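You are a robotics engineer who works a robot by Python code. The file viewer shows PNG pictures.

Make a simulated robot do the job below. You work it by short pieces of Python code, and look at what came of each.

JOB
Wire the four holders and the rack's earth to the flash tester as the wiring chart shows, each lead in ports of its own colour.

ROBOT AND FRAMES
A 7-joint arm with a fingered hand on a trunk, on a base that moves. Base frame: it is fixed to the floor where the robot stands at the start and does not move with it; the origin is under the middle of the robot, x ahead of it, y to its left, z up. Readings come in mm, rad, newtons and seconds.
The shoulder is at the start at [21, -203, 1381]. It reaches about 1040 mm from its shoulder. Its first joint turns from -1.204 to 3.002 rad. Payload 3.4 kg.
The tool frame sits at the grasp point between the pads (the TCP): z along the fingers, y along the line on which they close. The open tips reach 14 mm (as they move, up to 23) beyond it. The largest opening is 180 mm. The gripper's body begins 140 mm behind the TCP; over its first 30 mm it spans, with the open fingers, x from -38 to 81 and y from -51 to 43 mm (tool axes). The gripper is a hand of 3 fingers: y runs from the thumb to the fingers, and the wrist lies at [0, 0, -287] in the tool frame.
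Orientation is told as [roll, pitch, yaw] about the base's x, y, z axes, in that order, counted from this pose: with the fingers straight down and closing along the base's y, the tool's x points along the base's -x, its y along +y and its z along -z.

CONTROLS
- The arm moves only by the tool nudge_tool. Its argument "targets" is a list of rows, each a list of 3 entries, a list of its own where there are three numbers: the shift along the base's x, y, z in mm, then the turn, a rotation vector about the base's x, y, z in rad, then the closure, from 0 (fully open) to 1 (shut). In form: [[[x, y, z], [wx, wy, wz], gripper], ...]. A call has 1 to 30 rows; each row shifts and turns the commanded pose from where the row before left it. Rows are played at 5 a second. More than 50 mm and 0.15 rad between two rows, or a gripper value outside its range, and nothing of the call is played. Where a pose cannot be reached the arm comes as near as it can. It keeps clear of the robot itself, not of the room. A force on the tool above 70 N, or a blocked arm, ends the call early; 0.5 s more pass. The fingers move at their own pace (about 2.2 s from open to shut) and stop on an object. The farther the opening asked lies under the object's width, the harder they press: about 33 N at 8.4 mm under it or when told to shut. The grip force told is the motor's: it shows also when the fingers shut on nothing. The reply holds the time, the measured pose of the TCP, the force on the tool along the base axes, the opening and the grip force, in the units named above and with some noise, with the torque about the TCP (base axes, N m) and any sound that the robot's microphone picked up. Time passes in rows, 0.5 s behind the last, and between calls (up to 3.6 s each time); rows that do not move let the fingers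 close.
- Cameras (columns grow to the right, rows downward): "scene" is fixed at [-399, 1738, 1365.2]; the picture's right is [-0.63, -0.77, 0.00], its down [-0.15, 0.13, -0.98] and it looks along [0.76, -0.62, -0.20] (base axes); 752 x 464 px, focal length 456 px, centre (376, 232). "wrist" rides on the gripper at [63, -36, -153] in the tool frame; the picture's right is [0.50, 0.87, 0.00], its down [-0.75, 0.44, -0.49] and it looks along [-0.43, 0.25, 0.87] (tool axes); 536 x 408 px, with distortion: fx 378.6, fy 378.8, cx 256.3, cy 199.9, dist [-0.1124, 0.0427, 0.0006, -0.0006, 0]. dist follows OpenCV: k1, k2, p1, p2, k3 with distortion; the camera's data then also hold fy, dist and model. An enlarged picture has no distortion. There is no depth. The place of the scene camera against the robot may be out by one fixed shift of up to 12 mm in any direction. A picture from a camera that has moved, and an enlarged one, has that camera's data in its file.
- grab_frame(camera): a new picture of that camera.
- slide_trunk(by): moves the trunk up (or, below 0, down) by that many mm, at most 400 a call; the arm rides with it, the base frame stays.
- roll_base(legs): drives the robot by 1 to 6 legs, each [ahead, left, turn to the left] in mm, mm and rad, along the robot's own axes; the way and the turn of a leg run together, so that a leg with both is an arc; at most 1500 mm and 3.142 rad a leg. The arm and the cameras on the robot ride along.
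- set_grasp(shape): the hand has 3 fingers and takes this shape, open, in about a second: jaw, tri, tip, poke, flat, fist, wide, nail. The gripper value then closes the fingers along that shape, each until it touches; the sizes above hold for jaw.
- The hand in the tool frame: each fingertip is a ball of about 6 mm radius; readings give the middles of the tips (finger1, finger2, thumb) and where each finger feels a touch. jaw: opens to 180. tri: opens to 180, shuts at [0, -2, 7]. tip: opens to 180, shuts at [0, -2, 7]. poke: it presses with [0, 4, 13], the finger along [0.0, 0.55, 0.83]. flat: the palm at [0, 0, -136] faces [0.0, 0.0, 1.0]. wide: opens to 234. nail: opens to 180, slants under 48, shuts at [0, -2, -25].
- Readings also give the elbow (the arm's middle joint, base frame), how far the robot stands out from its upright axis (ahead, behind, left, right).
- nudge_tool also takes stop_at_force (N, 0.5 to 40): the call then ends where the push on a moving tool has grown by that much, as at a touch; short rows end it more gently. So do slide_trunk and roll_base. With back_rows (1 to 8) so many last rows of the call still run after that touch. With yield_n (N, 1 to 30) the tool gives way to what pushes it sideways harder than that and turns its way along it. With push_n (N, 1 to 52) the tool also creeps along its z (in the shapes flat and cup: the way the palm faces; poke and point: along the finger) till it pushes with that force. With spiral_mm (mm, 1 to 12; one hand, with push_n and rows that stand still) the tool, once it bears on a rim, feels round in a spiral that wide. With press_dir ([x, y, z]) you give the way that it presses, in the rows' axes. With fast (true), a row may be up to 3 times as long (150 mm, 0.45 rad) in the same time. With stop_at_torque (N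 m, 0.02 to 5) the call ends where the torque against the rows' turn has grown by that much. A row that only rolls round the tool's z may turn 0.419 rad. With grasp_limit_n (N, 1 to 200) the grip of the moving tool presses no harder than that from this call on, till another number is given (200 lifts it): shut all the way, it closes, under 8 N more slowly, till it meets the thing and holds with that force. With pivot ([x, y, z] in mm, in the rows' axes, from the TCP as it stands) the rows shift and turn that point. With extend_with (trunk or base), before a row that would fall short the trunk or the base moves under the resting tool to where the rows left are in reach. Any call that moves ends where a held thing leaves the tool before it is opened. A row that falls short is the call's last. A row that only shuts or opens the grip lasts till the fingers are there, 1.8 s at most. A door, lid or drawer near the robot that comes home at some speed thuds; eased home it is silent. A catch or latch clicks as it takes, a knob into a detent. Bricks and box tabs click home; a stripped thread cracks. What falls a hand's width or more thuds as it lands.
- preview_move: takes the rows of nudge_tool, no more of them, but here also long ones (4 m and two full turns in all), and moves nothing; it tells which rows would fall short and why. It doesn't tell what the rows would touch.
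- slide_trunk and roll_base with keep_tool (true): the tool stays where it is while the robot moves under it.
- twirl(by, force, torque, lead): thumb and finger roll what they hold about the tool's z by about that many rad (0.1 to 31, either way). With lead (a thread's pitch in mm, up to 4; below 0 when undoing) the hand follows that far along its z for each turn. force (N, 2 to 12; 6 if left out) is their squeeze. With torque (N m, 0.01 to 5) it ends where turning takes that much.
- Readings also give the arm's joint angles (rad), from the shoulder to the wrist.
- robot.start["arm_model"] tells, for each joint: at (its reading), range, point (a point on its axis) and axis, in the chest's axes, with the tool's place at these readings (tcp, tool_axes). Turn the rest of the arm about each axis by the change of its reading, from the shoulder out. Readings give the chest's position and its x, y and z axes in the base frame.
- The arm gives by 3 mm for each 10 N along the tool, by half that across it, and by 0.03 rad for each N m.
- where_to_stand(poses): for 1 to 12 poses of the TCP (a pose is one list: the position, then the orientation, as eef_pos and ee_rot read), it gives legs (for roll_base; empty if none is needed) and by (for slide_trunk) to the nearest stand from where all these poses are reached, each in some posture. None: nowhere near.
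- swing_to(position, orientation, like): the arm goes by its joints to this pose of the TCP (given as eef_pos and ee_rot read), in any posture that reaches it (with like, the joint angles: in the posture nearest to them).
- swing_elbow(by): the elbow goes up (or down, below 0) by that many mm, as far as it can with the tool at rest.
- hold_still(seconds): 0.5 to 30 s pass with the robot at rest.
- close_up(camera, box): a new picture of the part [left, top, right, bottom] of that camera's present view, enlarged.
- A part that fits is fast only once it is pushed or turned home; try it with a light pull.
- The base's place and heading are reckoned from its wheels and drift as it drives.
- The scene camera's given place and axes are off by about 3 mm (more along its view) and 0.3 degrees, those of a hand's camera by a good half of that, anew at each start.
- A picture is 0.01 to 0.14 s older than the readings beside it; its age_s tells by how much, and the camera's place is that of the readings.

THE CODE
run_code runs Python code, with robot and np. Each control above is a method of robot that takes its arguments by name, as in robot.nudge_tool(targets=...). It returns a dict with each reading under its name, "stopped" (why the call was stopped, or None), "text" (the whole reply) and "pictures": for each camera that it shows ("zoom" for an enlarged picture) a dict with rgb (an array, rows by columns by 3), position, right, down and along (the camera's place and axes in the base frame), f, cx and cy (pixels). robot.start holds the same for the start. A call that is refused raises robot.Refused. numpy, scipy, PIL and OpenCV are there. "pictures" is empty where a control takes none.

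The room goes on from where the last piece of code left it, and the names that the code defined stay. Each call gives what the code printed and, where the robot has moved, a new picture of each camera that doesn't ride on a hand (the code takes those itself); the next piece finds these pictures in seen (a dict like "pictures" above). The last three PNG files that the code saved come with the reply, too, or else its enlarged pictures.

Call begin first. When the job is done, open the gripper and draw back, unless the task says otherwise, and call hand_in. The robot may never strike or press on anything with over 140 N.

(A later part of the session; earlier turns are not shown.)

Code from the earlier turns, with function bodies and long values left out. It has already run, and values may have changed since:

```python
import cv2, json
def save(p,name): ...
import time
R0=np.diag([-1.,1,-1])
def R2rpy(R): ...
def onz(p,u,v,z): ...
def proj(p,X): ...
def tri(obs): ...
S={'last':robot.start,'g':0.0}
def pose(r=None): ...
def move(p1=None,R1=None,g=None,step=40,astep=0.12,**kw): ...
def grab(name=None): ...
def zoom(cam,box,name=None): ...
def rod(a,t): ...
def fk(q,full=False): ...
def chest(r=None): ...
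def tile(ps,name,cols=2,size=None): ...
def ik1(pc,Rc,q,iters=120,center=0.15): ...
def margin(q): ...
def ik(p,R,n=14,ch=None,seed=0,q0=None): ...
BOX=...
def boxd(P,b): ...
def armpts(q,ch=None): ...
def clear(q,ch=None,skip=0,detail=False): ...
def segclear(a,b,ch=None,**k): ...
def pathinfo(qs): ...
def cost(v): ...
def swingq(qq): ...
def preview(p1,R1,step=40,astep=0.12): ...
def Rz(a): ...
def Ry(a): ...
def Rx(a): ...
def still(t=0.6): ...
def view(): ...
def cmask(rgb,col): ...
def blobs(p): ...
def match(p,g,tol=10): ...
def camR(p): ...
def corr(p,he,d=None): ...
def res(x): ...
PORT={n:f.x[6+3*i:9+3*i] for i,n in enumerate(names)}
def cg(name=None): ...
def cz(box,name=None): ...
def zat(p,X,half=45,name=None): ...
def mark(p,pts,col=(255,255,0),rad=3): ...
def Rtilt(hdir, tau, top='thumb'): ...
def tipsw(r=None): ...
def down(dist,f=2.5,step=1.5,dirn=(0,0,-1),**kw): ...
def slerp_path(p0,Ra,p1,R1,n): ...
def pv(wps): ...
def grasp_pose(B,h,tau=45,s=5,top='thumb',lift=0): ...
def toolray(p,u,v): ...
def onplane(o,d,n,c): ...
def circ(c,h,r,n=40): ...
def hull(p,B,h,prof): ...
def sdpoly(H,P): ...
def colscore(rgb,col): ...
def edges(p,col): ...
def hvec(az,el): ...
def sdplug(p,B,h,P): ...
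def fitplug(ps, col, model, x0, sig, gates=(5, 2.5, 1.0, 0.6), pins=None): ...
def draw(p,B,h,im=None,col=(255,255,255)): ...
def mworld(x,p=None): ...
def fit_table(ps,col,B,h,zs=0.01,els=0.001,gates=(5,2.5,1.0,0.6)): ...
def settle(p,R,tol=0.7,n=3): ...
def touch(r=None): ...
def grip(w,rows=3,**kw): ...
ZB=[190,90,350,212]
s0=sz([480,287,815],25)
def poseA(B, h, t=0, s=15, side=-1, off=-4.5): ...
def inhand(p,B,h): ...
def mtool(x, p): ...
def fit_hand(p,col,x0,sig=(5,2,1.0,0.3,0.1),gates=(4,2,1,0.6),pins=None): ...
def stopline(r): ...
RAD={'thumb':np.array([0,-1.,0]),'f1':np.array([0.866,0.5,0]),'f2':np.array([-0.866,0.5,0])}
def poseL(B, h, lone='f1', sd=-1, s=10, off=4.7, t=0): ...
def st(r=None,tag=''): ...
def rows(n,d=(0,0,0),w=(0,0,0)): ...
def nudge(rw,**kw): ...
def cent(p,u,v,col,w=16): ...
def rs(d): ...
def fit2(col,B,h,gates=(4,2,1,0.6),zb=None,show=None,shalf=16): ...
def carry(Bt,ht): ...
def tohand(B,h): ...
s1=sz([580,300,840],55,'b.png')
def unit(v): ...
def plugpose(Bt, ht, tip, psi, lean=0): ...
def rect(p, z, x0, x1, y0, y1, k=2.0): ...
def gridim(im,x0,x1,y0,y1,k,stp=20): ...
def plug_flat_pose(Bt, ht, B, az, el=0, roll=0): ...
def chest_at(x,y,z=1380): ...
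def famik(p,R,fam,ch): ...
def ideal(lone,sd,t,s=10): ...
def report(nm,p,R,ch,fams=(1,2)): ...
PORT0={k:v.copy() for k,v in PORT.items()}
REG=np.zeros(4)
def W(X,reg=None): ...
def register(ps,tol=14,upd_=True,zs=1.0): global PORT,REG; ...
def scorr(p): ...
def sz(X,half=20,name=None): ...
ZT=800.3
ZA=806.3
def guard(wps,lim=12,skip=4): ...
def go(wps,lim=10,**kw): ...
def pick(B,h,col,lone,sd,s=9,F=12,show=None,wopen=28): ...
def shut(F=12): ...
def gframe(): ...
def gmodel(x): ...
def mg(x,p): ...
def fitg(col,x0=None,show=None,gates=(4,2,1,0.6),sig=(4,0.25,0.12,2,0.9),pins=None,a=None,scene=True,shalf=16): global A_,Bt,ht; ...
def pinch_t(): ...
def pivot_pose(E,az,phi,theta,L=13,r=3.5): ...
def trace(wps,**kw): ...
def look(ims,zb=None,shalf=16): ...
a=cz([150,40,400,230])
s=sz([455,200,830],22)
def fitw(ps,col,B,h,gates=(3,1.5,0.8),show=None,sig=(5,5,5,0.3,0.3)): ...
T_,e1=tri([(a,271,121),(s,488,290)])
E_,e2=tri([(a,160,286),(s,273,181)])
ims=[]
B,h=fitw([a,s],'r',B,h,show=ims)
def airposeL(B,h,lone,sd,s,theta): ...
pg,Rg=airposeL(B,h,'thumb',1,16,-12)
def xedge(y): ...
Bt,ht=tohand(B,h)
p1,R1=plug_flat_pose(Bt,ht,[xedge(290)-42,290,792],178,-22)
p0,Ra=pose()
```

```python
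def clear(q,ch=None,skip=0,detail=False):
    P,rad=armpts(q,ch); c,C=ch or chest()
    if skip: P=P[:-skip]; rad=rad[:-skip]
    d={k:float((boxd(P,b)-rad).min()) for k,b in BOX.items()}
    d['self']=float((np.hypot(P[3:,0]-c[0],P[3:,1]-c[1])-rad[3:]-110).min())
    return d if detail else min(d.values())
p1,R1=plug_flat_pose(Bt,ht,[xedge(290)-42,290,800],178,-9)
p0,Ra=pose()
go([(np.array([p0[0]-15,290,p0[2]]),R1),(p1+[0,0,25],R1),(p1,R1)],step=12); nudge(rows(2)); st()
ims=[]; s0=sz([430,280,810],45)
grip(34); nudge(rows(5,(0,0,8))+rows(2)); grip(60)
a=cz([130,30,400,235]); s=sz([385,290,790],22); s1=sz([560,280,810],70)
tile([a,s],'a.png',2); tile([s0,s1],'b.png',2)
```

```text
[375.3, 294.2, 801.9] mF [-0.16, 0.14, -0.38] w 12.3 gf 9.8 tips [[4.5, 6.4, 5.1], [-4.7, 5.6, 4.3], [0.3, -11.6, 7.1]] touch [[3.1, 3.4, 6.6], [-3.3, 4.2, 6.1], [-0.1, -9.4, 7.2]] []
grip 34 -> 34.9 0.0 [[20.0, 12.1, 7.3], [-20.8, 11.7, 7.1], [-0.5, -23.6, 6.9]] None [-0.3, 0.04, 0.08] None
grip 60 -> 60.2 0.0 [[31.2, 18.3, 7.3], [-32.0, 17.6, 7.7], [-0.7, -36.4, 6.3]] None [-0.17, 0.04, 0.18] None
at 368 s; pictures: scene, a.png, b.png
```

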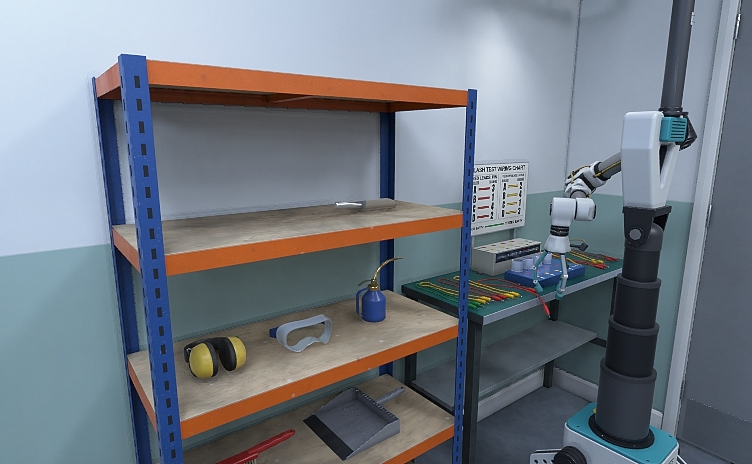

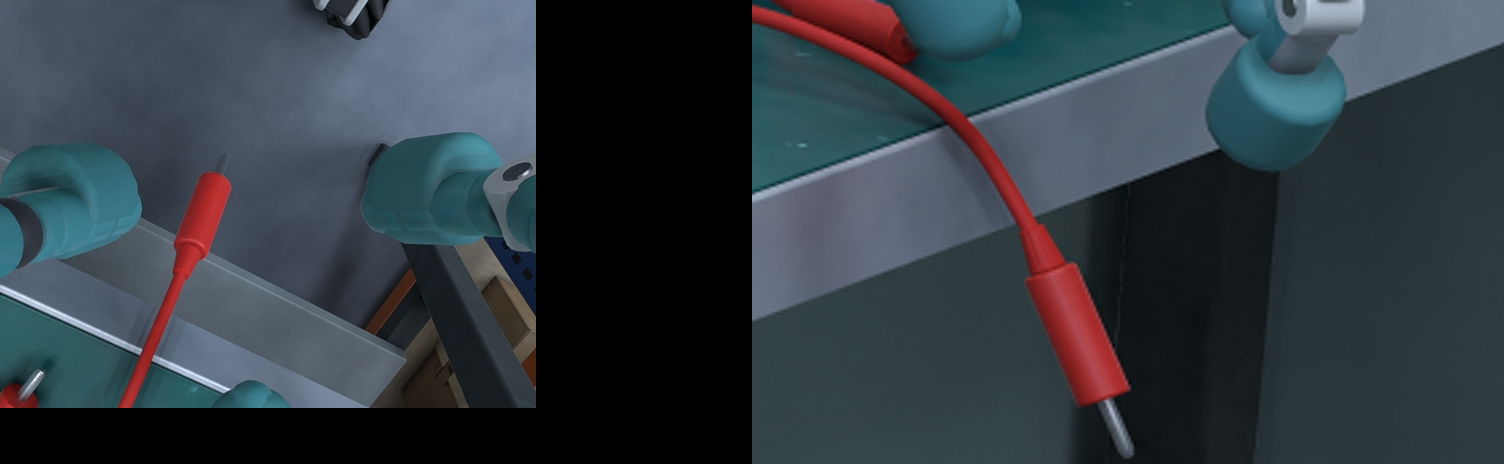

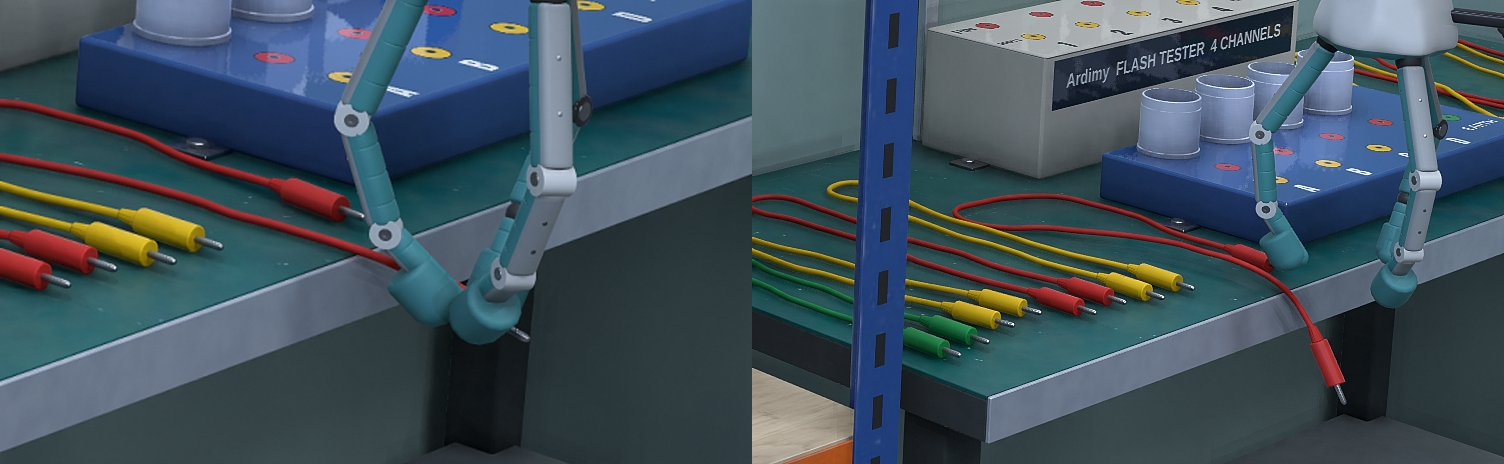

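```python
T_,e1=tri([(a,224,158),(s,1128-752,457)]); E_,e2=tri([(a,181,272),(s,1031-752,227)]); print(T_,E_,e1,e2,np.linalg.norm(T_-E_))
h=unit(T_-E_); B=(T_+E_)/2-16.5*h; ims=[]
B,h=fitw([a,s],'r',B,h,show=ims)
print('edge',onz(a,0,288,ZT),onz(a,220,387,ZT),xedge(290))
def tripose(B,h,t=65,sc=8,top='thumb',az=None):
    # plug axis through the tips' centre; tool z is the plug's axis turned downward by 90-t
    az=np.arctan2(h[1],h[0]) if az is None else az
    el=-np.degrees(np.arcsin(h[2])); theta=t-el
    R=Rtilt(az,np.radians(theta),top)
    return B+sc*h-R@np.array([0,0,6.5]),R
def fingerpts(d):
    P=[];rad=[]
    for n,r in RAD.items():
        J=[(d,7),(d+18,-17),(d+47,-67),(32,-140)] if n=='thumb' else [(d,7),(d+26,-15),(d+42,-67),(32,-140)]
        for (r0,z0),(r1,z1) in zip(J[:-1],J[1:]):
            for t in np.linspace(0,1,6): P.append(r*(r0+(r1-r0)*t)+[0,0,z0+(z1-z0)*t]); rad.append(7)
    return np.array(P),np.array(rad)
def fclear_table(p,R,d):
    P,rad=fingerpts(d); P=p+P@R.T
    dx=np.maximum(xedge(P[:,1])-P[:,0],0); dz=np.maximum(np.maximum(P[:,2]-ZT,765-P[:,2]),0)
    return float((np.hypot(dx,dz)-rad).min())
for top in ['thumb','f1']:
  for t in [55,62,70,78]:
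    pg,Rg=tripose(B,h,t,8,top); print(top,t,pg,R2rpy(Rg),round(fclear_table(pg,Rg,17),1),round(fclear_table(pg,Rg,11),1))
report('tri',*tripose(B,h,62,8,'thumb'),chest(),(2,)); report('tri',*tripose(B,h,62,8,'f1'),chest(),(2,))
tile(ims,'a.png',2)
```

```text
[382.167 287.646 737.44 ] [408.981 287.397 783.366] [0.3169400165116895, 0.3169400165117747] [0.4212875325834189, 0.4212875325833553] 53.18176340235809
fitw B [404.15  287.449 774.691] az 179.2 el -58.2 [(129, 0.2), (243, 0.07)]
edge [430.135 239.235 800.3  ] [432.156 313.492 800.3  ] 432.76814007425315
thumb 55 [399.572 287.516 774.379] [ 0.056  0.    -1.586] 3.7 6.8
thumb 62 [400.365 287.505 774.376] [-0.066  0.    -1.586] -0.2 2.9
thumb 70 [401.264 287.491 774.253] [-0.205  0.    -1.586] -4.2 -2.0
thumb 78 [402.136 287.478 774.007] [-0.345  0.    -1.586] -7.0 -6.9
f1 55 [399.572 287.516 774.379] [-0.028 -0.049  0.51 ] 5.3 8.1
f1 62 [400.365 287.505 774.376] [0.033 0.057 0.51 ] 1.4 4.3
f1 70 [401.264 287.491 774.253] [0.104 0.178 0.518] -3.0 -1.2
f1 78 [402.136 287.478 774.007] [0.178 0.297 0.536] -7.0 -6.9
tri            | 0.42 [ 0.7  0.3 -1.7  2.   0.7 -1.6  1.7] table 18                 
tri            | 0.48 [ 0.7  0.3 -1.7  2.   0.7 -1.5 -0.3] table 18
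at 368 s; pictures: a.png
```

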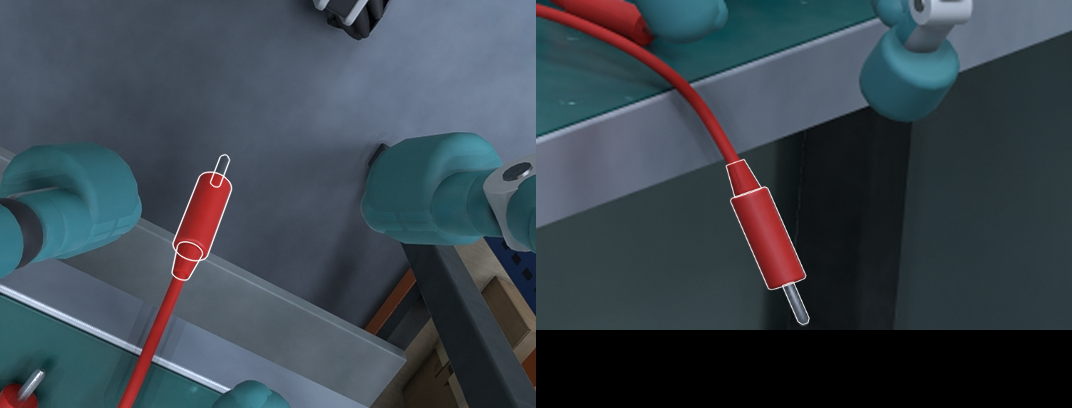

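```python
pg,Rg=tripose(B,h,57,8,'f1'); pg=pg+[-1.5,0,0]
go([(pg+[0,0,70],Rg)],g=1-40/180); settle(pg+[0,0,70],Rg); nudge(rows(2))
ims=[]
a=cz([150,50,400,240]); s=sz(B+15*h,22); B,h=fitw([a,s],'r',B,h,show=ims)
pg,Rg=tripose(B,h,57,8,'f1'); pg=pg+[-1.5,0,0]
move(pg+[0,0,40],Rg,g=1-24/180); settle(pg+[0,0,40],Rg)
p0,Ra=pose(); nudge(rows(8,(pg-p0)/8)+rows(2),stop_at_force=5); st()
a=cz(ZB); s=sz(B+15*h,22); B,h=fitw([a,s],'r',B,h,show=ims); print(tohand(B+8*h,h))
tile(ims,'a.png',2)
```

```text
fitw B [404.125 287.555 774.771] az 179.4 el -58.4 [(125, 0.22), (243, 0.09)]
 [398.8, 286.4, 774.2] mF [-0.02, -0.27, -0.26] w 23.4 gf 0.3 tips [[15.4, 9.8, 6.7], [-15.6, 9.6, 7.1], [-0.5, -18.1, 6.9]] touch None []
fitw B [404.447 287.156 774.591] az 178.6 el -58.3 [(254, 0.19), (243, 0.2)]
(array([-1.499,  0.137,  6.458]), array([0.475, 0.282, 0.834]))
at 377 s; pictures: scene, a.png
```

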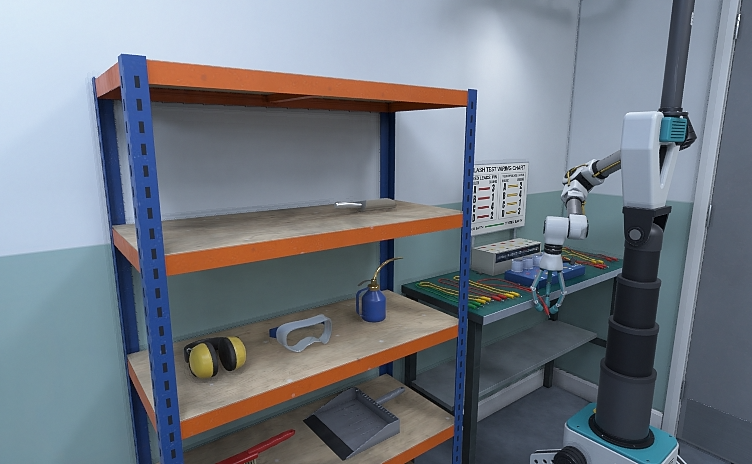

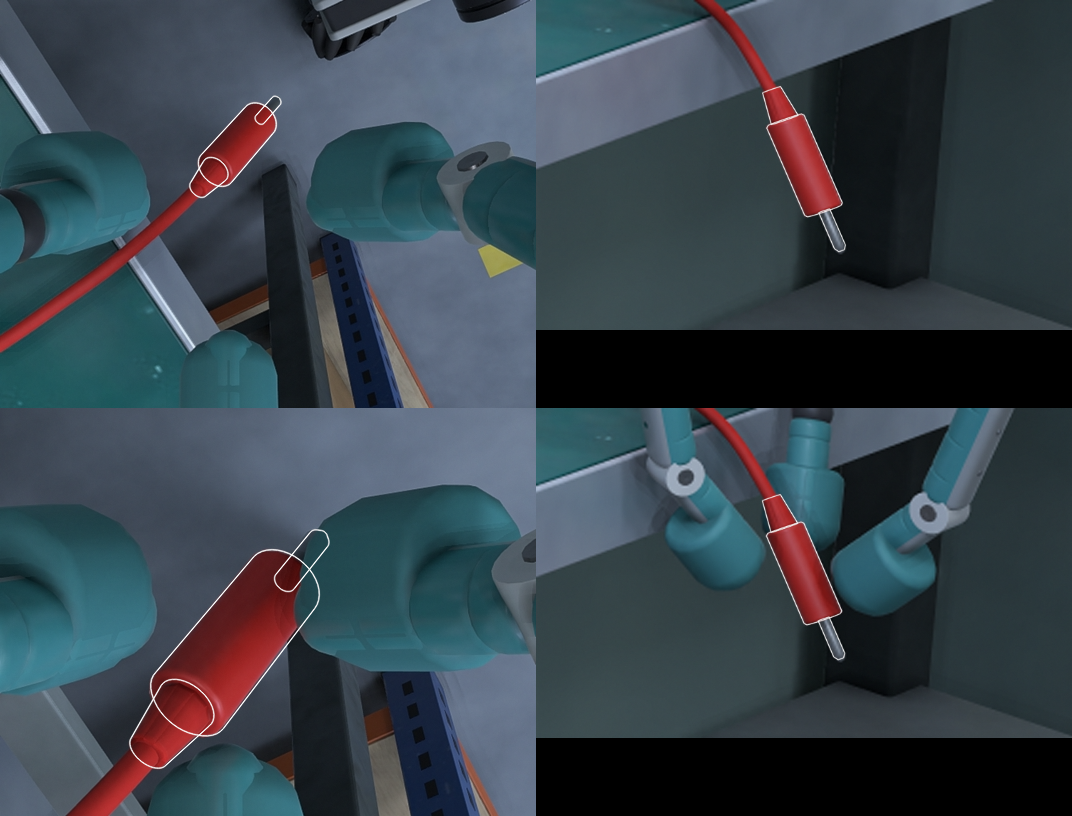

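```python
ims=[]
for F in [8,20]:
    S['g']=1.0; nudge(rows(7),grasp_limit_n=F); st()
    look(ims)
tile(ims,'a.png',2)
```

```text
[398.9, 286.4, 774.0] mF [0.02, -0.12, 0.08] w 9.2 gf 8.1 tips [[6.7, 4.2, 6.0], [-10.5, 7.5, 7.4], [-0.3, -8.6, 6.9]] touch [[3.6, 2.5, 8.6], [-8.1, 4.7, 5.7], [-1.0, -4.9, 6.2]] []
 [398.9, 286.4, 774.0] mF [0.06, 0.0, -0.11] w 10.1 gf 20.2 tips [[5.9, 3.2, 6.4], [-10.1, 7.0, 7.1], [0.0, -8.5, 5.6]] touch [[2.1, 2.9, 8.0], [-7.4, 4.8, 6.7], [-2.1, -5.5, 6.3]] []
at 380 s; pictures: scene, a.png
```

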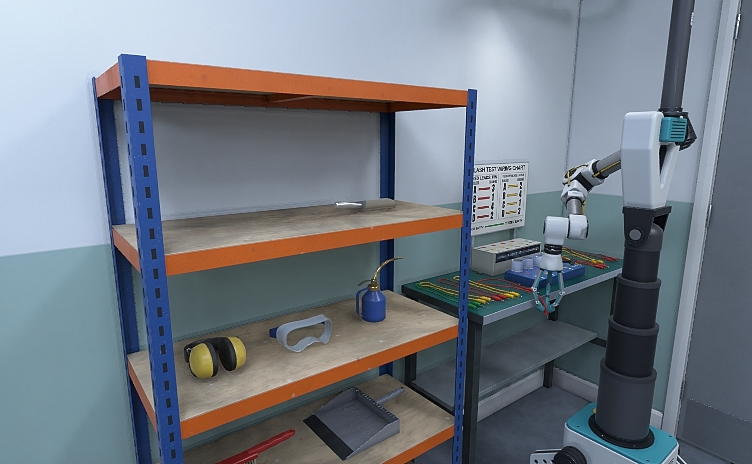

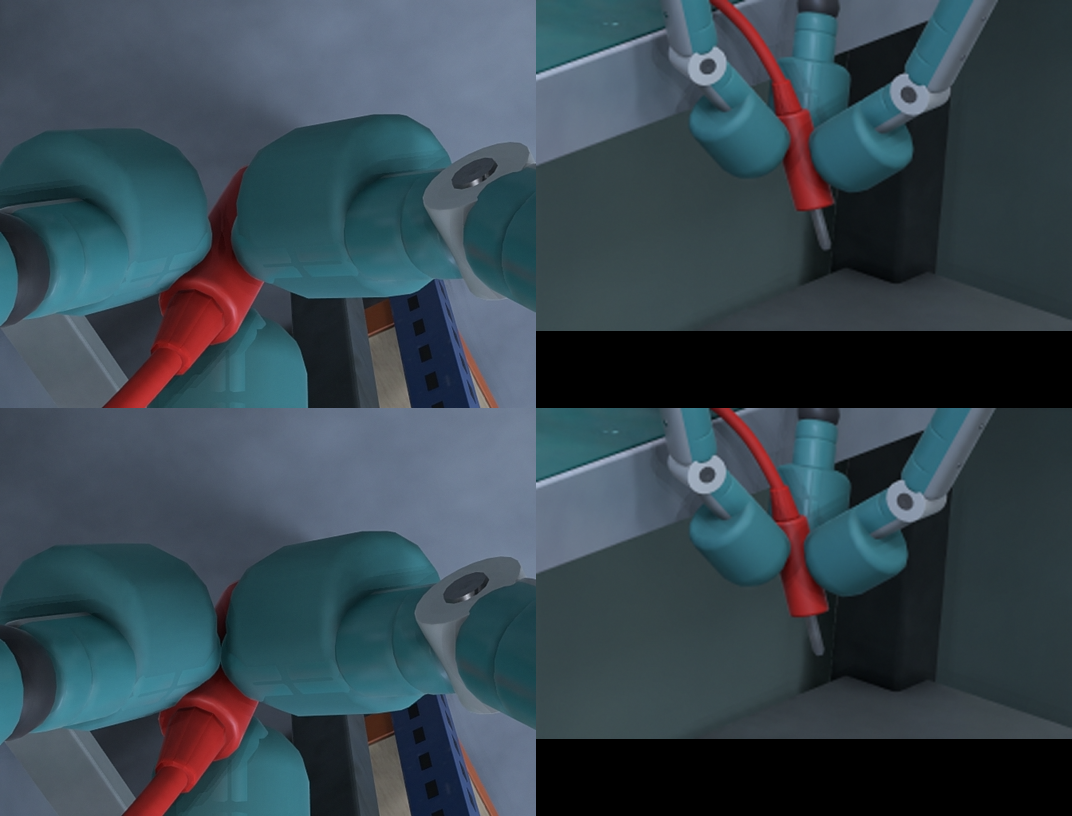

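```python
from scipy.optimize import minimize
def feat(p,col,sig_mm,k):
    x=np.asarray(p['rgb']).astype('float32')
    c=np.clip(colscore(p['rgb'],col)/0.10,-1,1)*0.5+0.5
    lab=cv2.cvtColor(np.asarray(p['rgb']).astype('uint8'),cv2.COLOR_RGB2LAB).astype('float32')
    sg=max(0.6,sig_mm*k)
    return cv2.GaussianBlur(c,(0,0),sg),cv2.GaussianBlur(lab,(0,0),sg)
def samp(im,P):
    P=P.astype('float32'); return cv2.remap(im,P[None,:,0],P[None,:,1],cv2.INTER_LINEAR,borderMode=cv2.BORDER_REPLICATE)[0]
SB=np.linspace(1,29,20); SR=np.linspace(-9.5,-1.5,6); SP=np.linspace(32,41.5,8); AA=np.linspace(0.25,np.pi-0.25,10)
def contour(p,B,h):
    v=unit(B+15*h-p['position']); u=np.cross(h,v); sn=np.linalg.norm(u); u/=sn; cs=h@v; a=(h-cs*v)/sn; w=np.cross(u,h); w*=np.sign(w@a+1e-9)
    X=[];N=[];rr=2.9+(SR+10)*0.14; ok=np.abs(SR)*sn>6*abs(cs)-np.sqrt(np.maximum(0,36-rr**2))*abs(cs)*0-0.0
    for sg in (1,-1):
        X.append(B+np.outer(SB,h)+sg*6*u); N.append(np.tile(sg*u,(len(SB),1)))
        X.append((B+np.outer(SR,h)+sg*np.outer(rr,u))[ok]); N.append(np.tile(sg*u,(ok.sum(),1)))
    for s_,sg,lim in ((29.8,1,0.33),(0.2,-1,0.68)):
        m=np.abs(np.cos(AA))>lim; A=AA[m]
        X.append(B+s_*h+5.85*(np.outer(np.cos(A),u)+sg*np.outer(np.sin(A),w))); n=np.outer(np.cos(A)*abs(cs),u)+sg*np.outer(np.sin(A),a); N.append(n/np.linalg.norm(n,axis=1)[:,None])
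    X=np.vstack(X);N=np.vstack(N)
    sp=SP[(SP-30)*sn>6*abs(cs)+0.5] if cs>0 else SP
    XP=np.vstack([B+np.outer(sp,h)+1.75*u,B+np.outer(sp,h)-1.75*u,B+42.9*h+np.outer([-0.5,0,0.5],u)]); NP=np.vstack([np.tile(u,(len(sp),1)),np.tile(-u,(len(sp),1)),np.tile(a,(3,1))])
    return X,N,XP,NP
def vscore(p,F,B,h,dl,sh=(0,0),k=1):
    X,N,XP,NP=contour(p,B,h); sh=np.array(sh)*k; n=len(X); m=len(XP)
    U=proj(p,np.vstack([X-dl*N,X+dl*N,XP-min(dl,1)*NP,XP+dl*NP]))+sh
    c=samp(F[0],U[:2*n]); l=samp(F[1],U[2*n:]); d=np.linalg.norm((l[:m]-l[m:])*[1,2,2],axis=1)
    return float((c[:n]-c[n:]).sum()+0.8*np.tanh(d/35).sum())
def tmodel(x):
    ht=unit([x[3],x[4],1.]); return np.array([x[0],x[1],6.5])-x[2]*ht,ht
def fit_tri(a,ss,col,x0,sig=(1.2,1.2,3,0.25,0.25),show=None,ssh=1.3,starts=5):
    x0=np.array(x0,float); sig=np.r_[sig,[ssh]*(2*len(ss))]; xp=np.r_[x0,np.zeros(2*len(ss))]; ps=([a] if a else [])+list(ss); off=1 if a else 0
    ks=[p['f']/((p['tp']-p['position'])@p['along']) for p in ps]
    def cost(y,Fs,dl):
        x=xp+y*sig; Bt,ht=tmodel(x); e=0
        for i,p in enumerate(ps): e+=vscore(p,Fs[i],p['tp']+p['tR']@Bt,p['tR']@ht,dl,x[5+2*(i-off):7+2*(i-off)] if i>=off else (0,0),ks[i])
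        return -e+0.8*(y**2).sum()
    rs=np.random.RandomState(0); ys=[np.zeros(len(xp))]+[rs.randn(len(xp))*0.6 for _ in range(starts-1)]
    for sm,dl,keep in [(0.9,1.3,2),(0.45,0.7,1),(0.22,0.4,1)]:
        Fs=[feat(p,col,sm,k) for p,k in zip(ps,ks)]; out=[]
        for y in ys:
            f=minimize(cost,y,args=(Fs,dl),method='BFGS',options={'eps':0.02,'maxiter':25,'gtol':0.05}); out.append((f.fun,f.x))
        out.sort(key=lambda o:o[0]); ys=[o[1] for o in out[:keep]]
    x=xp+ys[0]*sig; Bt,ht=tmodel(x)
    print('tri c',x[:2],'s %.1f'%x[2],'h',ht,'t %.1f'%np.degrees(np.arcsin(ht[2])),'tip',Bt+43*ht,'shifts',x[5:],'score %.0f'%-out[0][0])
    if show is not None:
        for i,p in enumerate(ps):
            q=dict(p)
            if i>=off: q['cx']=p['cx']+x[5+2*(i-off)]*ks[i]; q['cy']=p['cy']+x[6+2*(i-off)]*ks[i]
            im=draw(q,p['tp']+p['tR']@Bt,p['tR']@ht); show.append(im[28:436,226:526] if i>=off else im[:,100:400])
    return x[:5],Bt,ht
def sview(half=18):
    p,R=pose(); s=sz(p+R@np.array([0,0,15.]),half); s['tp'],s['tR']=p,R; return s
def circum(r=None):
    T=np.array((r or S['last'])['fingertips'])[:,:2]; A=2*(T[1:]-T[0]); b=(T[1:]**2).sum(1)-(T[0]**2).sum(); return np.linalg.solve(A,b)
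p0,Ra=pose()
go([(p0+[-3,0,60],Ra),(np.array([450,270,900.]),Rz(np.radians(0))@R0)],step=15); nudge(rows(3)); st()
s1=sview()
go([(np.array([450,270,900.]),Rz(np.radians(70))@R0)]); nudge(rows(3)); st()
s2=sview(); a=cz(ZB); ims=[]; t0=time.time()
X5,Bt,ht=fit_tri(a,[s1,s2],'r',[*circum(),8,0.22,0.13],show=ims); print(time.time()-t0,circum())
tile(ims,'a.png',3); sz([560,250,850],70,'b.png')
```

```text
[450.8, 268.8, 897.6] mF [0.29, 0.09, -0.22] w 10.1 gf 19.8 tips [[5.0, 3.3, 6.4], [-11.1, 7.3, 7.0], [0.0, -8.5, 5.6]] touch [[2.5, 2.7, 7.5], [-8.3, 5.3, 5.4], [-1.7, -5.0, 5.6]] []
 [449.7, 270.0, 899.2] mF [0.13, -0.14, -0.41] w 10.0 gf 20.1 tips [[5.0, 3.3, 6.4], [-10.0, 5.1, 6.8], [0.0, -8.5, 5.6]] touch [[2.0, 3.1, 7.0], [-8.2, 4.2, 6.0], [-2.1, -5.0, 6.2]] []
tri c [-4.101  0.161] s 8.6 h [0.292 0.149 0.945] t 70.8 tip [ 5.969  5.289 39.037] shifts [ 0.041  0.698 -0.013 -0.057] score 72
9.424684286117554 [-3.035 -0.255]
at 389 s; pictures: scene, a.png, b.png
```

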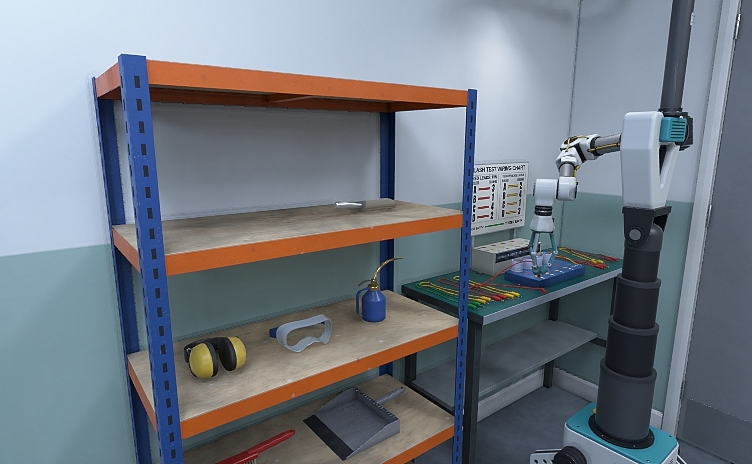

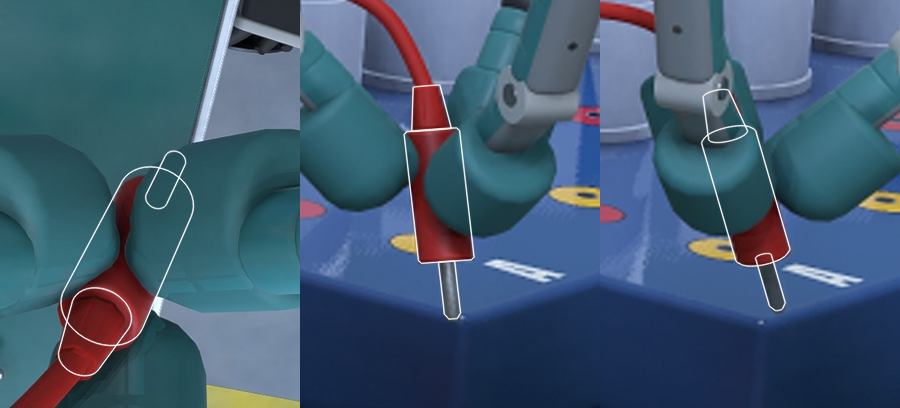

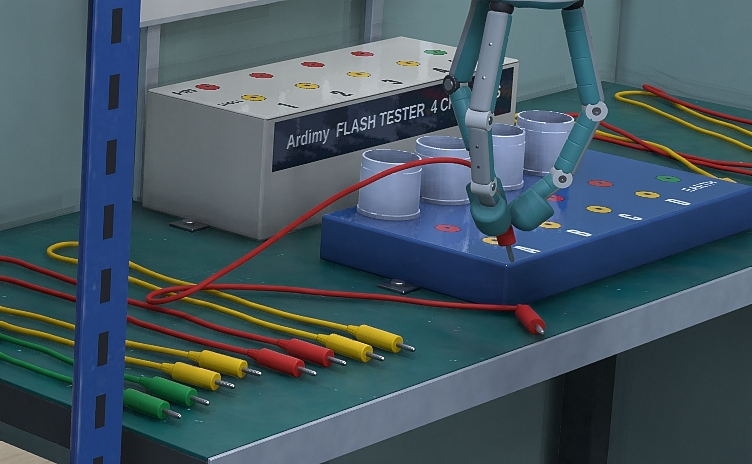

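```python
def hover(n,psi,dz=8,via=(),lean=0):
    p1,R1=plugpose(Bt,ht,PORT[n]+[0,0,dz],psi,lean)
    go(list(via)+[(p1+[0,0,30],R1),(p1,R1)],step=20); settle(p1,R1); nudge(rows(3)); st()
def check(n,col,ims,psi=None):
    a=cg(); x=register([a],upd_=False,zs=0.5); Pn=W(PORT0[n],x) if x is not None else PORT[n]
    p,R=pose(); tip=p+R@(Bt+43*ht); print('tip-port (wrist reg)',tip-Pn,'(global)',tip-PORT[n])
    s=sz(PORT[n]+[0,0,18],14); im=draw(s,p+R@Bt,R@ht); 
    for u,v in proj(s,PORT[n]): cv2.circle(im,(int(round(u)),int(round(v))),2,(0,255,255),1)
    ims+=[mark(a,[Pn]),im]; return Pn
ims=[]
hover('Ar',0,8,via=[(np.array([470,250,910.]),Rz(np.radians(30))@R0)])
Pn=check('Ar','r',ims); tile(ims,'a.png',2); sz([560,250,850],70,'b.png')
```

```text
[549.4, 161.3, 884.0] mF [-0.02, 0.11, -0.11] w 10.1 gf 20.2 tips [[4.8, 4.2, 5.9], [-10.1, 6.1, 6.1], [0.0, -8.5, 5.6]] touch [[2.6, 1.5, 6.9], [-7.5, 4.5, 6.0], [-2.7, -6.2, 6.5]] []
too few ports 1
tip-port (wrist reg) [-1.433  0.874  7.625] (global) [-1.433  0.874  7.625]
at 400 s; pictures: scene, a.png, b.png
```

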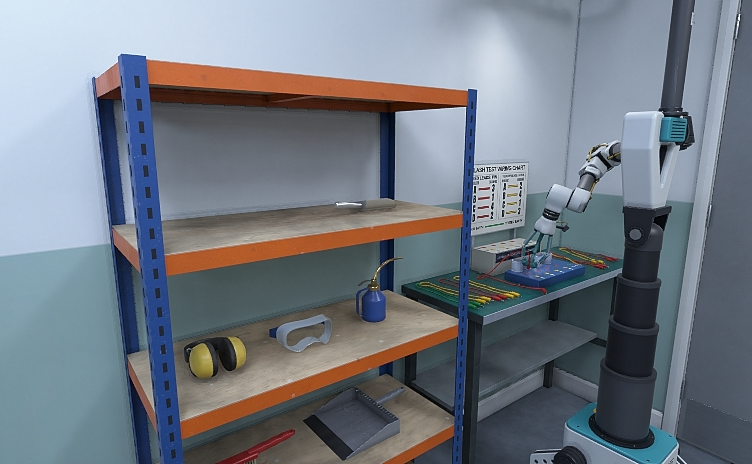

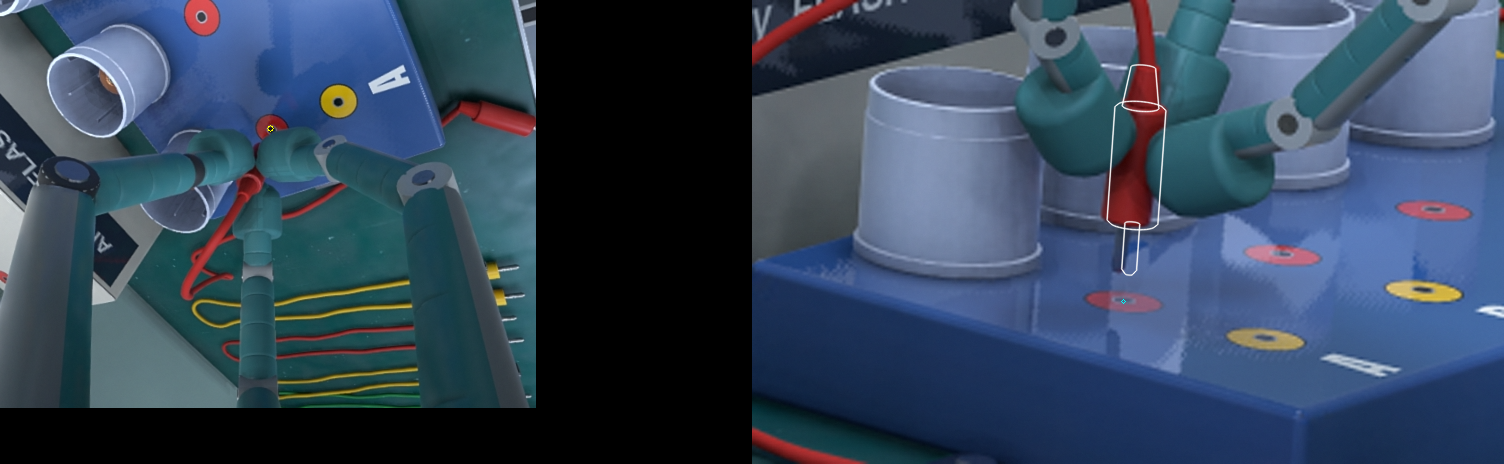

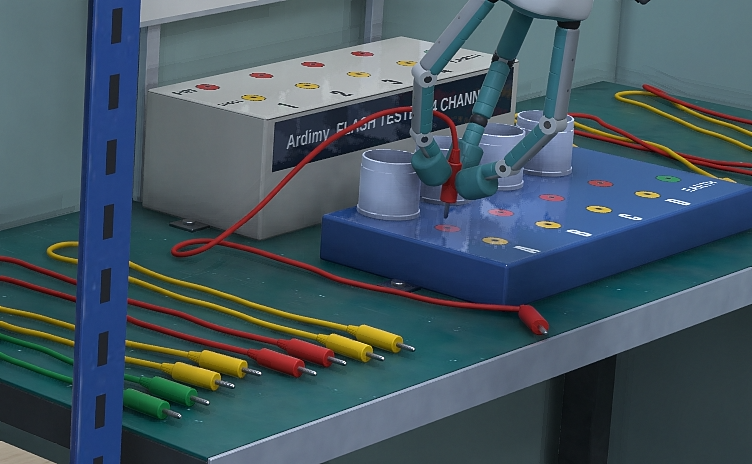

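```python
def refit(col,ims,sig=(0.7,0.7,1.0,0.05,0.05)):
    global X5,Bt,ht
    s=sview(); a=cz(ZB); X5,Bt,ht=fit_tri(a,[s],col,X5,sig,show=ims,starts=2,ssh=0.8)
def tipw():
    p,R=pose(); return p+R@(Bt+43*ht)
ims=[]; refit('r',ims)
p1,R1=plugpose(Bt,ht,PORT['Ar']+[0,0,5],0); move(p1,R1); settle(p1,R1); nudge(rows(2)); print(tipw()-PORT['Ar'])
r=down(12,4,0.8); nudge(rows(3)); st(r); st(); print(tipw()-PORT['Ar'])
tile(ims,'a.png',3); ims=[]; check('Ar','r',ims); tile(ims,'b.png',2)
```

```text
tri c [-4.188  0.809] s 9.2 h [0.227 0.125 0.966] t 75.0 tip [ 3.477  5.021 39.118] shifts [ 0.047 -0.098] score 38
[0.585 0.643 5.156]
 [551.9, 160.1, 874.3] mF None w 9.6 gf 19.6 tips [[4.8, 4.2, 5.9], [-10.1, 6.1, 6.1], [0.0, -8.5, 5.6]] touch [[2.0, 1.8, 7.9], [-7.9, 3.3, 6.2], [-2.1, -5.5, 6.1]] ["stopped in row 14: the force on the tool changed by as much as was asked; the commanded pose now lies on the row's line, as far along as the tool got"]
 [551.4, 160.2, 874.3] mF [-0.12, -0.76, 0.07] w 9.6 gf 19.3 tips [[4.8, 4.2, 5.9], [-10.1, 6.1, 6.1], [0.0, -9.2, 5.8]] touch [[1.7, 1.4, 7.9], [-8.0, 3.4, 6.3], [-2.0, -5.5, 5.8]] []
[-0.03   0.589 -1.849]
reg [-1.256 -0.631  0.033  2.631] n 2 rms 0.04
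tip-port (wrist reg) [ 0.561  0.811 -1.948] (global) [-0.03   0.589 -1.849]
at 410 s; pictures: scene, a.png, b.png
```

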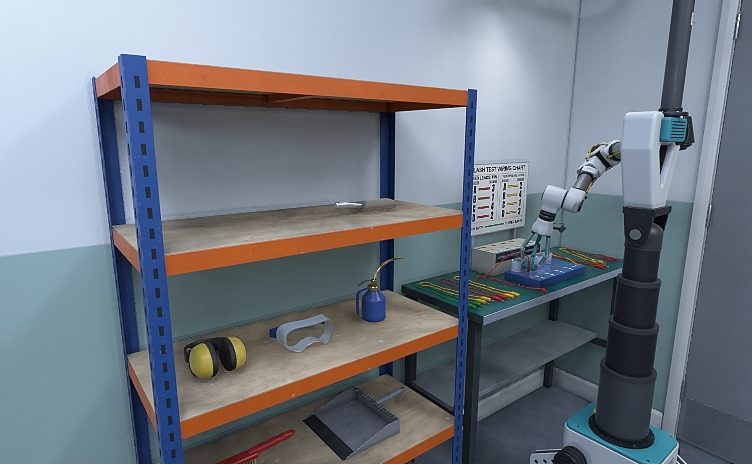

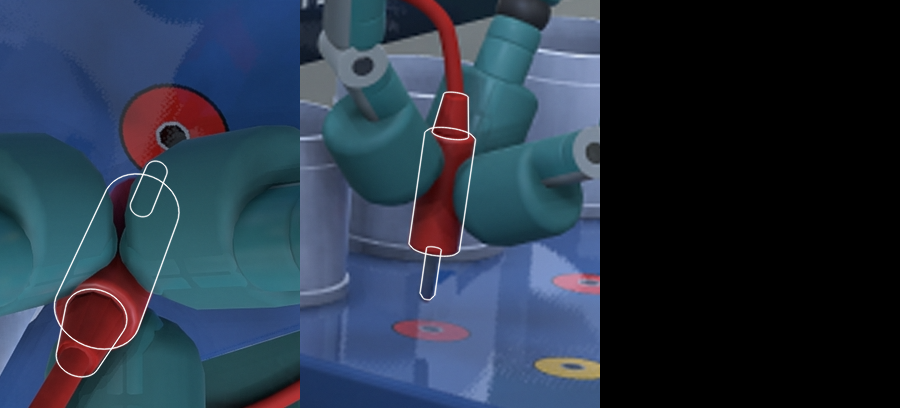

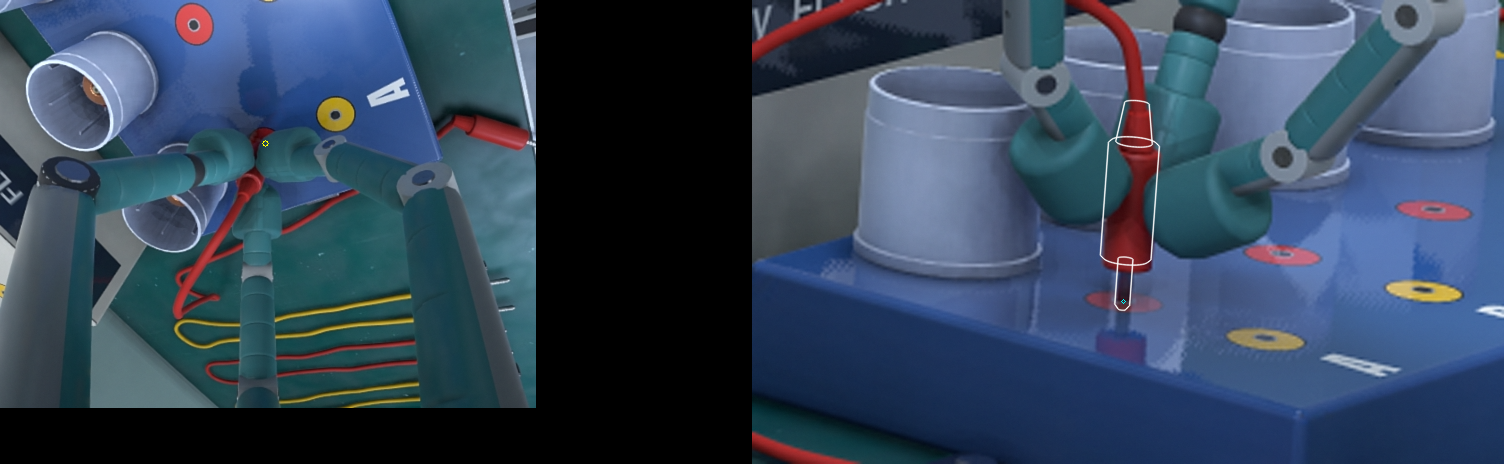

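```python
for k in range(7):
    r=nudge(rows(2,(0,0,-1))+rows(3),stop_at_force=18); print((tipw()-PORT['Ar']).round(1),r.get('mean force'),r['grip_force'],[l for l in r['text'].split('\n') if 'sound' in l or 'heard' in l or 'click' in l],stopline(r))
    if r['stopped'] or (r.get('mean force') or r['force'])[2]>14: break
ims=[]; check('Ar','r',ims); tile(ims,'b.png',2); print(r['text'])
```

```text
[ 1.   0.9 -2.2] [-0.72, -1.29, 4.3] 20.2 [] []
[ 0.6 -0.9 -5.5] [-1.0, -1.1, 3.78] 19.7 [] []
[-0.1  0.3 -6.6] [-0.46, -1.42, 5.82] 19.7 [] []
[-0.   0.5 -7.2] [-0.81, -1.29, 7.46] 20.3 [] []
[-0.3  1.1 -8.1] [-0.71, -1.41, 9.46] 20.8 [] []
[-0.2  1.4 -9. ] [-0.96, -1.34, 11.6] 20.2 [] []
[  0.3   1.1 -12.5] [-1.2, -1.9, 9.17] 19.7 ['heard: snap'] []
reg [-0.753 -0.756 -0.278  4.598] n 2 rms 0.18
tip-port (wrist reg) [  0.604   1.572 -12.309] (global) [  0.254   1.062 -12.521]
time: 421.9
eef_pos: [551.5, 160.6, 863.6]
ee_rot: [-0.127, -0.236, 0.517]
force: [-2.1, -1.0, 8.9]
mean force: [-1.2, -1.9, 9.17]
torque: [-0.07, -0.01, -0.03]
width: 11.0
grip_force: 19.7
shape: jaw
fingertips: [[4.9, 2.7, 5.7], [-10.9, 6.1, 6.2], [-0.5, -9.3, 6.2]]
touch: [[2.6, 2.4, 6.9], [-8.5, 3.9, 6.1], [-2.0, -6.4, 6.4]]
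joint angles: [1.323, 0.62, -2.157, 2.22, 0.642, -1.236, -0.166]
elbow: [460.7, -174.3, 1288.0]
joints allow a turn about the tool's z of: [4.712, -3.142]
trunk travel left (down, up): [-489.0, 53.0]
robot x, y, heading: [128.2, 225.4, 0.001]
stands out: [449.0, 274.0, 261.0, 489.0]
chest position: [130.9, 223.9, 1383.6]
chest axes: [[1.0, 0.0018, -0.003], [-0.0018, 1.0, 0.0038], [0.0031, -0.0038, 1.0]]
heard: snap
at 422 s; pictures: scene, b.png
```

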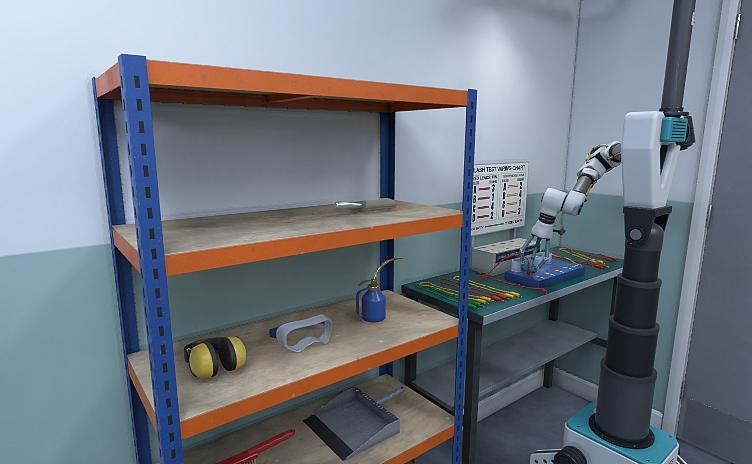

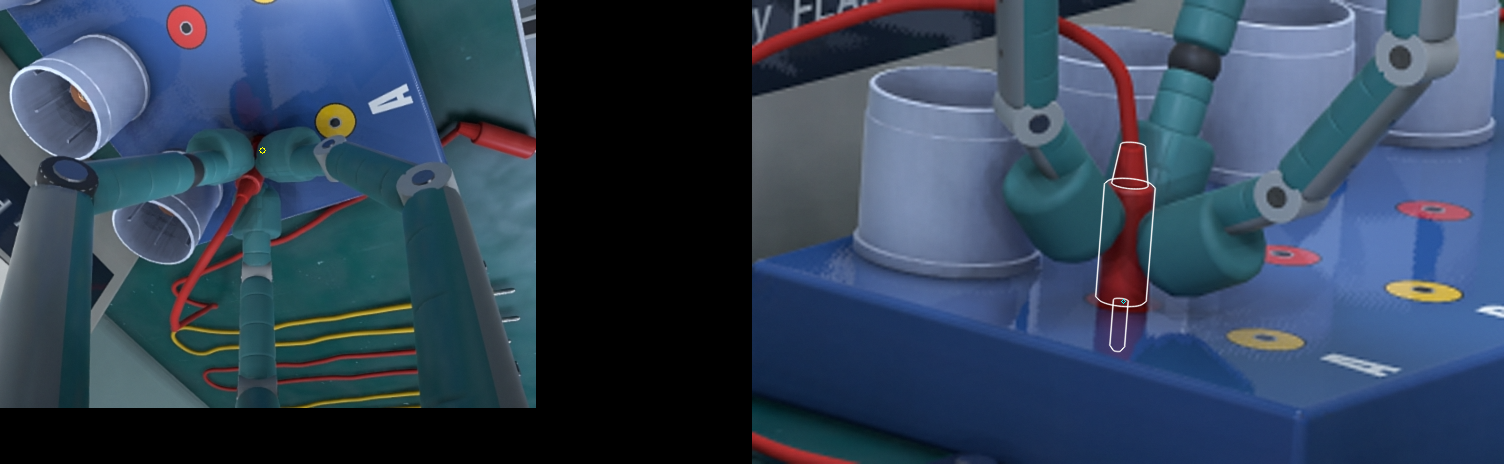

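```python
def heard(r): return [l for l in r['text'].split('\n') if l.startswith('heard')]
def pulltest(F=2.5):
    for k in range(7):
        r=nudge(rows(1,(0,0,1.2))+rows(3)); 
        if r['mean force'][2]<-F: break
    print('pull',r['mean force'],heard(r)); return r['mean force'][2]<-F*0.8
def release(psi,w=28,back=25,up=75):
    nudge(rows(1,(0,0,-0.8))); S['g']=1-w/180; nudge(rows(4))
    f=hvec(np.radians(psi),0)
    r=nudge(rows(4,-f*back/4*0.5+[0,0,7])+rows(4,-f*back/4*0.5+[0,0,(up-28)/4])+rows(2),stop_at_force=5); st()
pulltest(); release(0)
s=sz([560,230,850],60,'a.png'); a=cg('b.png')
```

```text
pull [-0.22, 0.35, -5.43] []
 [526.1, 159.3, 941.5] mF [-0.29, 0.13, 0.38] w 29.2 gf 0.0 tips [[17.0, 9.7, 7.4], [-18.2, 11.3, 7.2], [0.5, -20.8, 7.9]] touch None []
at 438 s; pictures: scene, a.png, b.png
```

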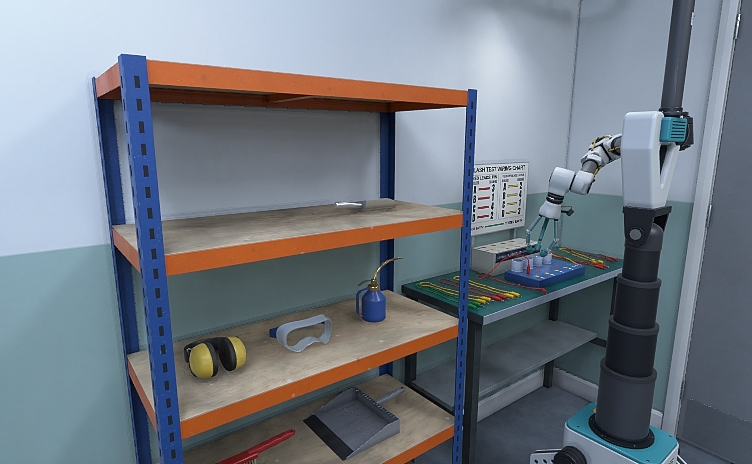

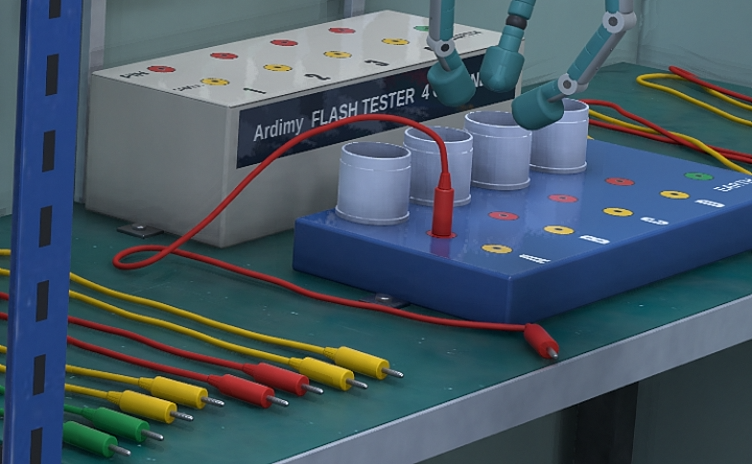

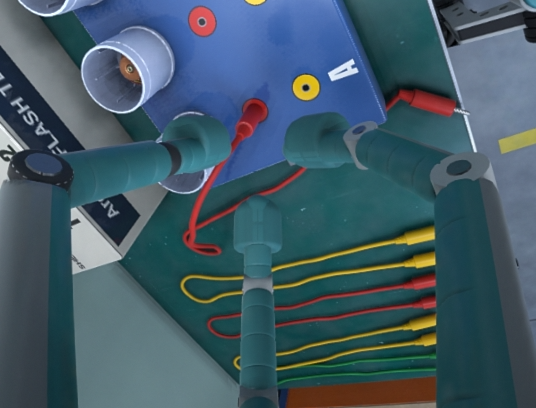

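```python
go([(np.array([470,225,900.]),Rz(np.radians(-30))@R0)],g=1-90/180); nudge(rows(2))
a=cg(); z=zat(a,[455,215,ZA],80); s=sz([465,215,810],20)
tile([a,z],'a.png',2); save(s,'b.png')
```

```text
at 441 s; pictures: scene, a.png, b.png
```

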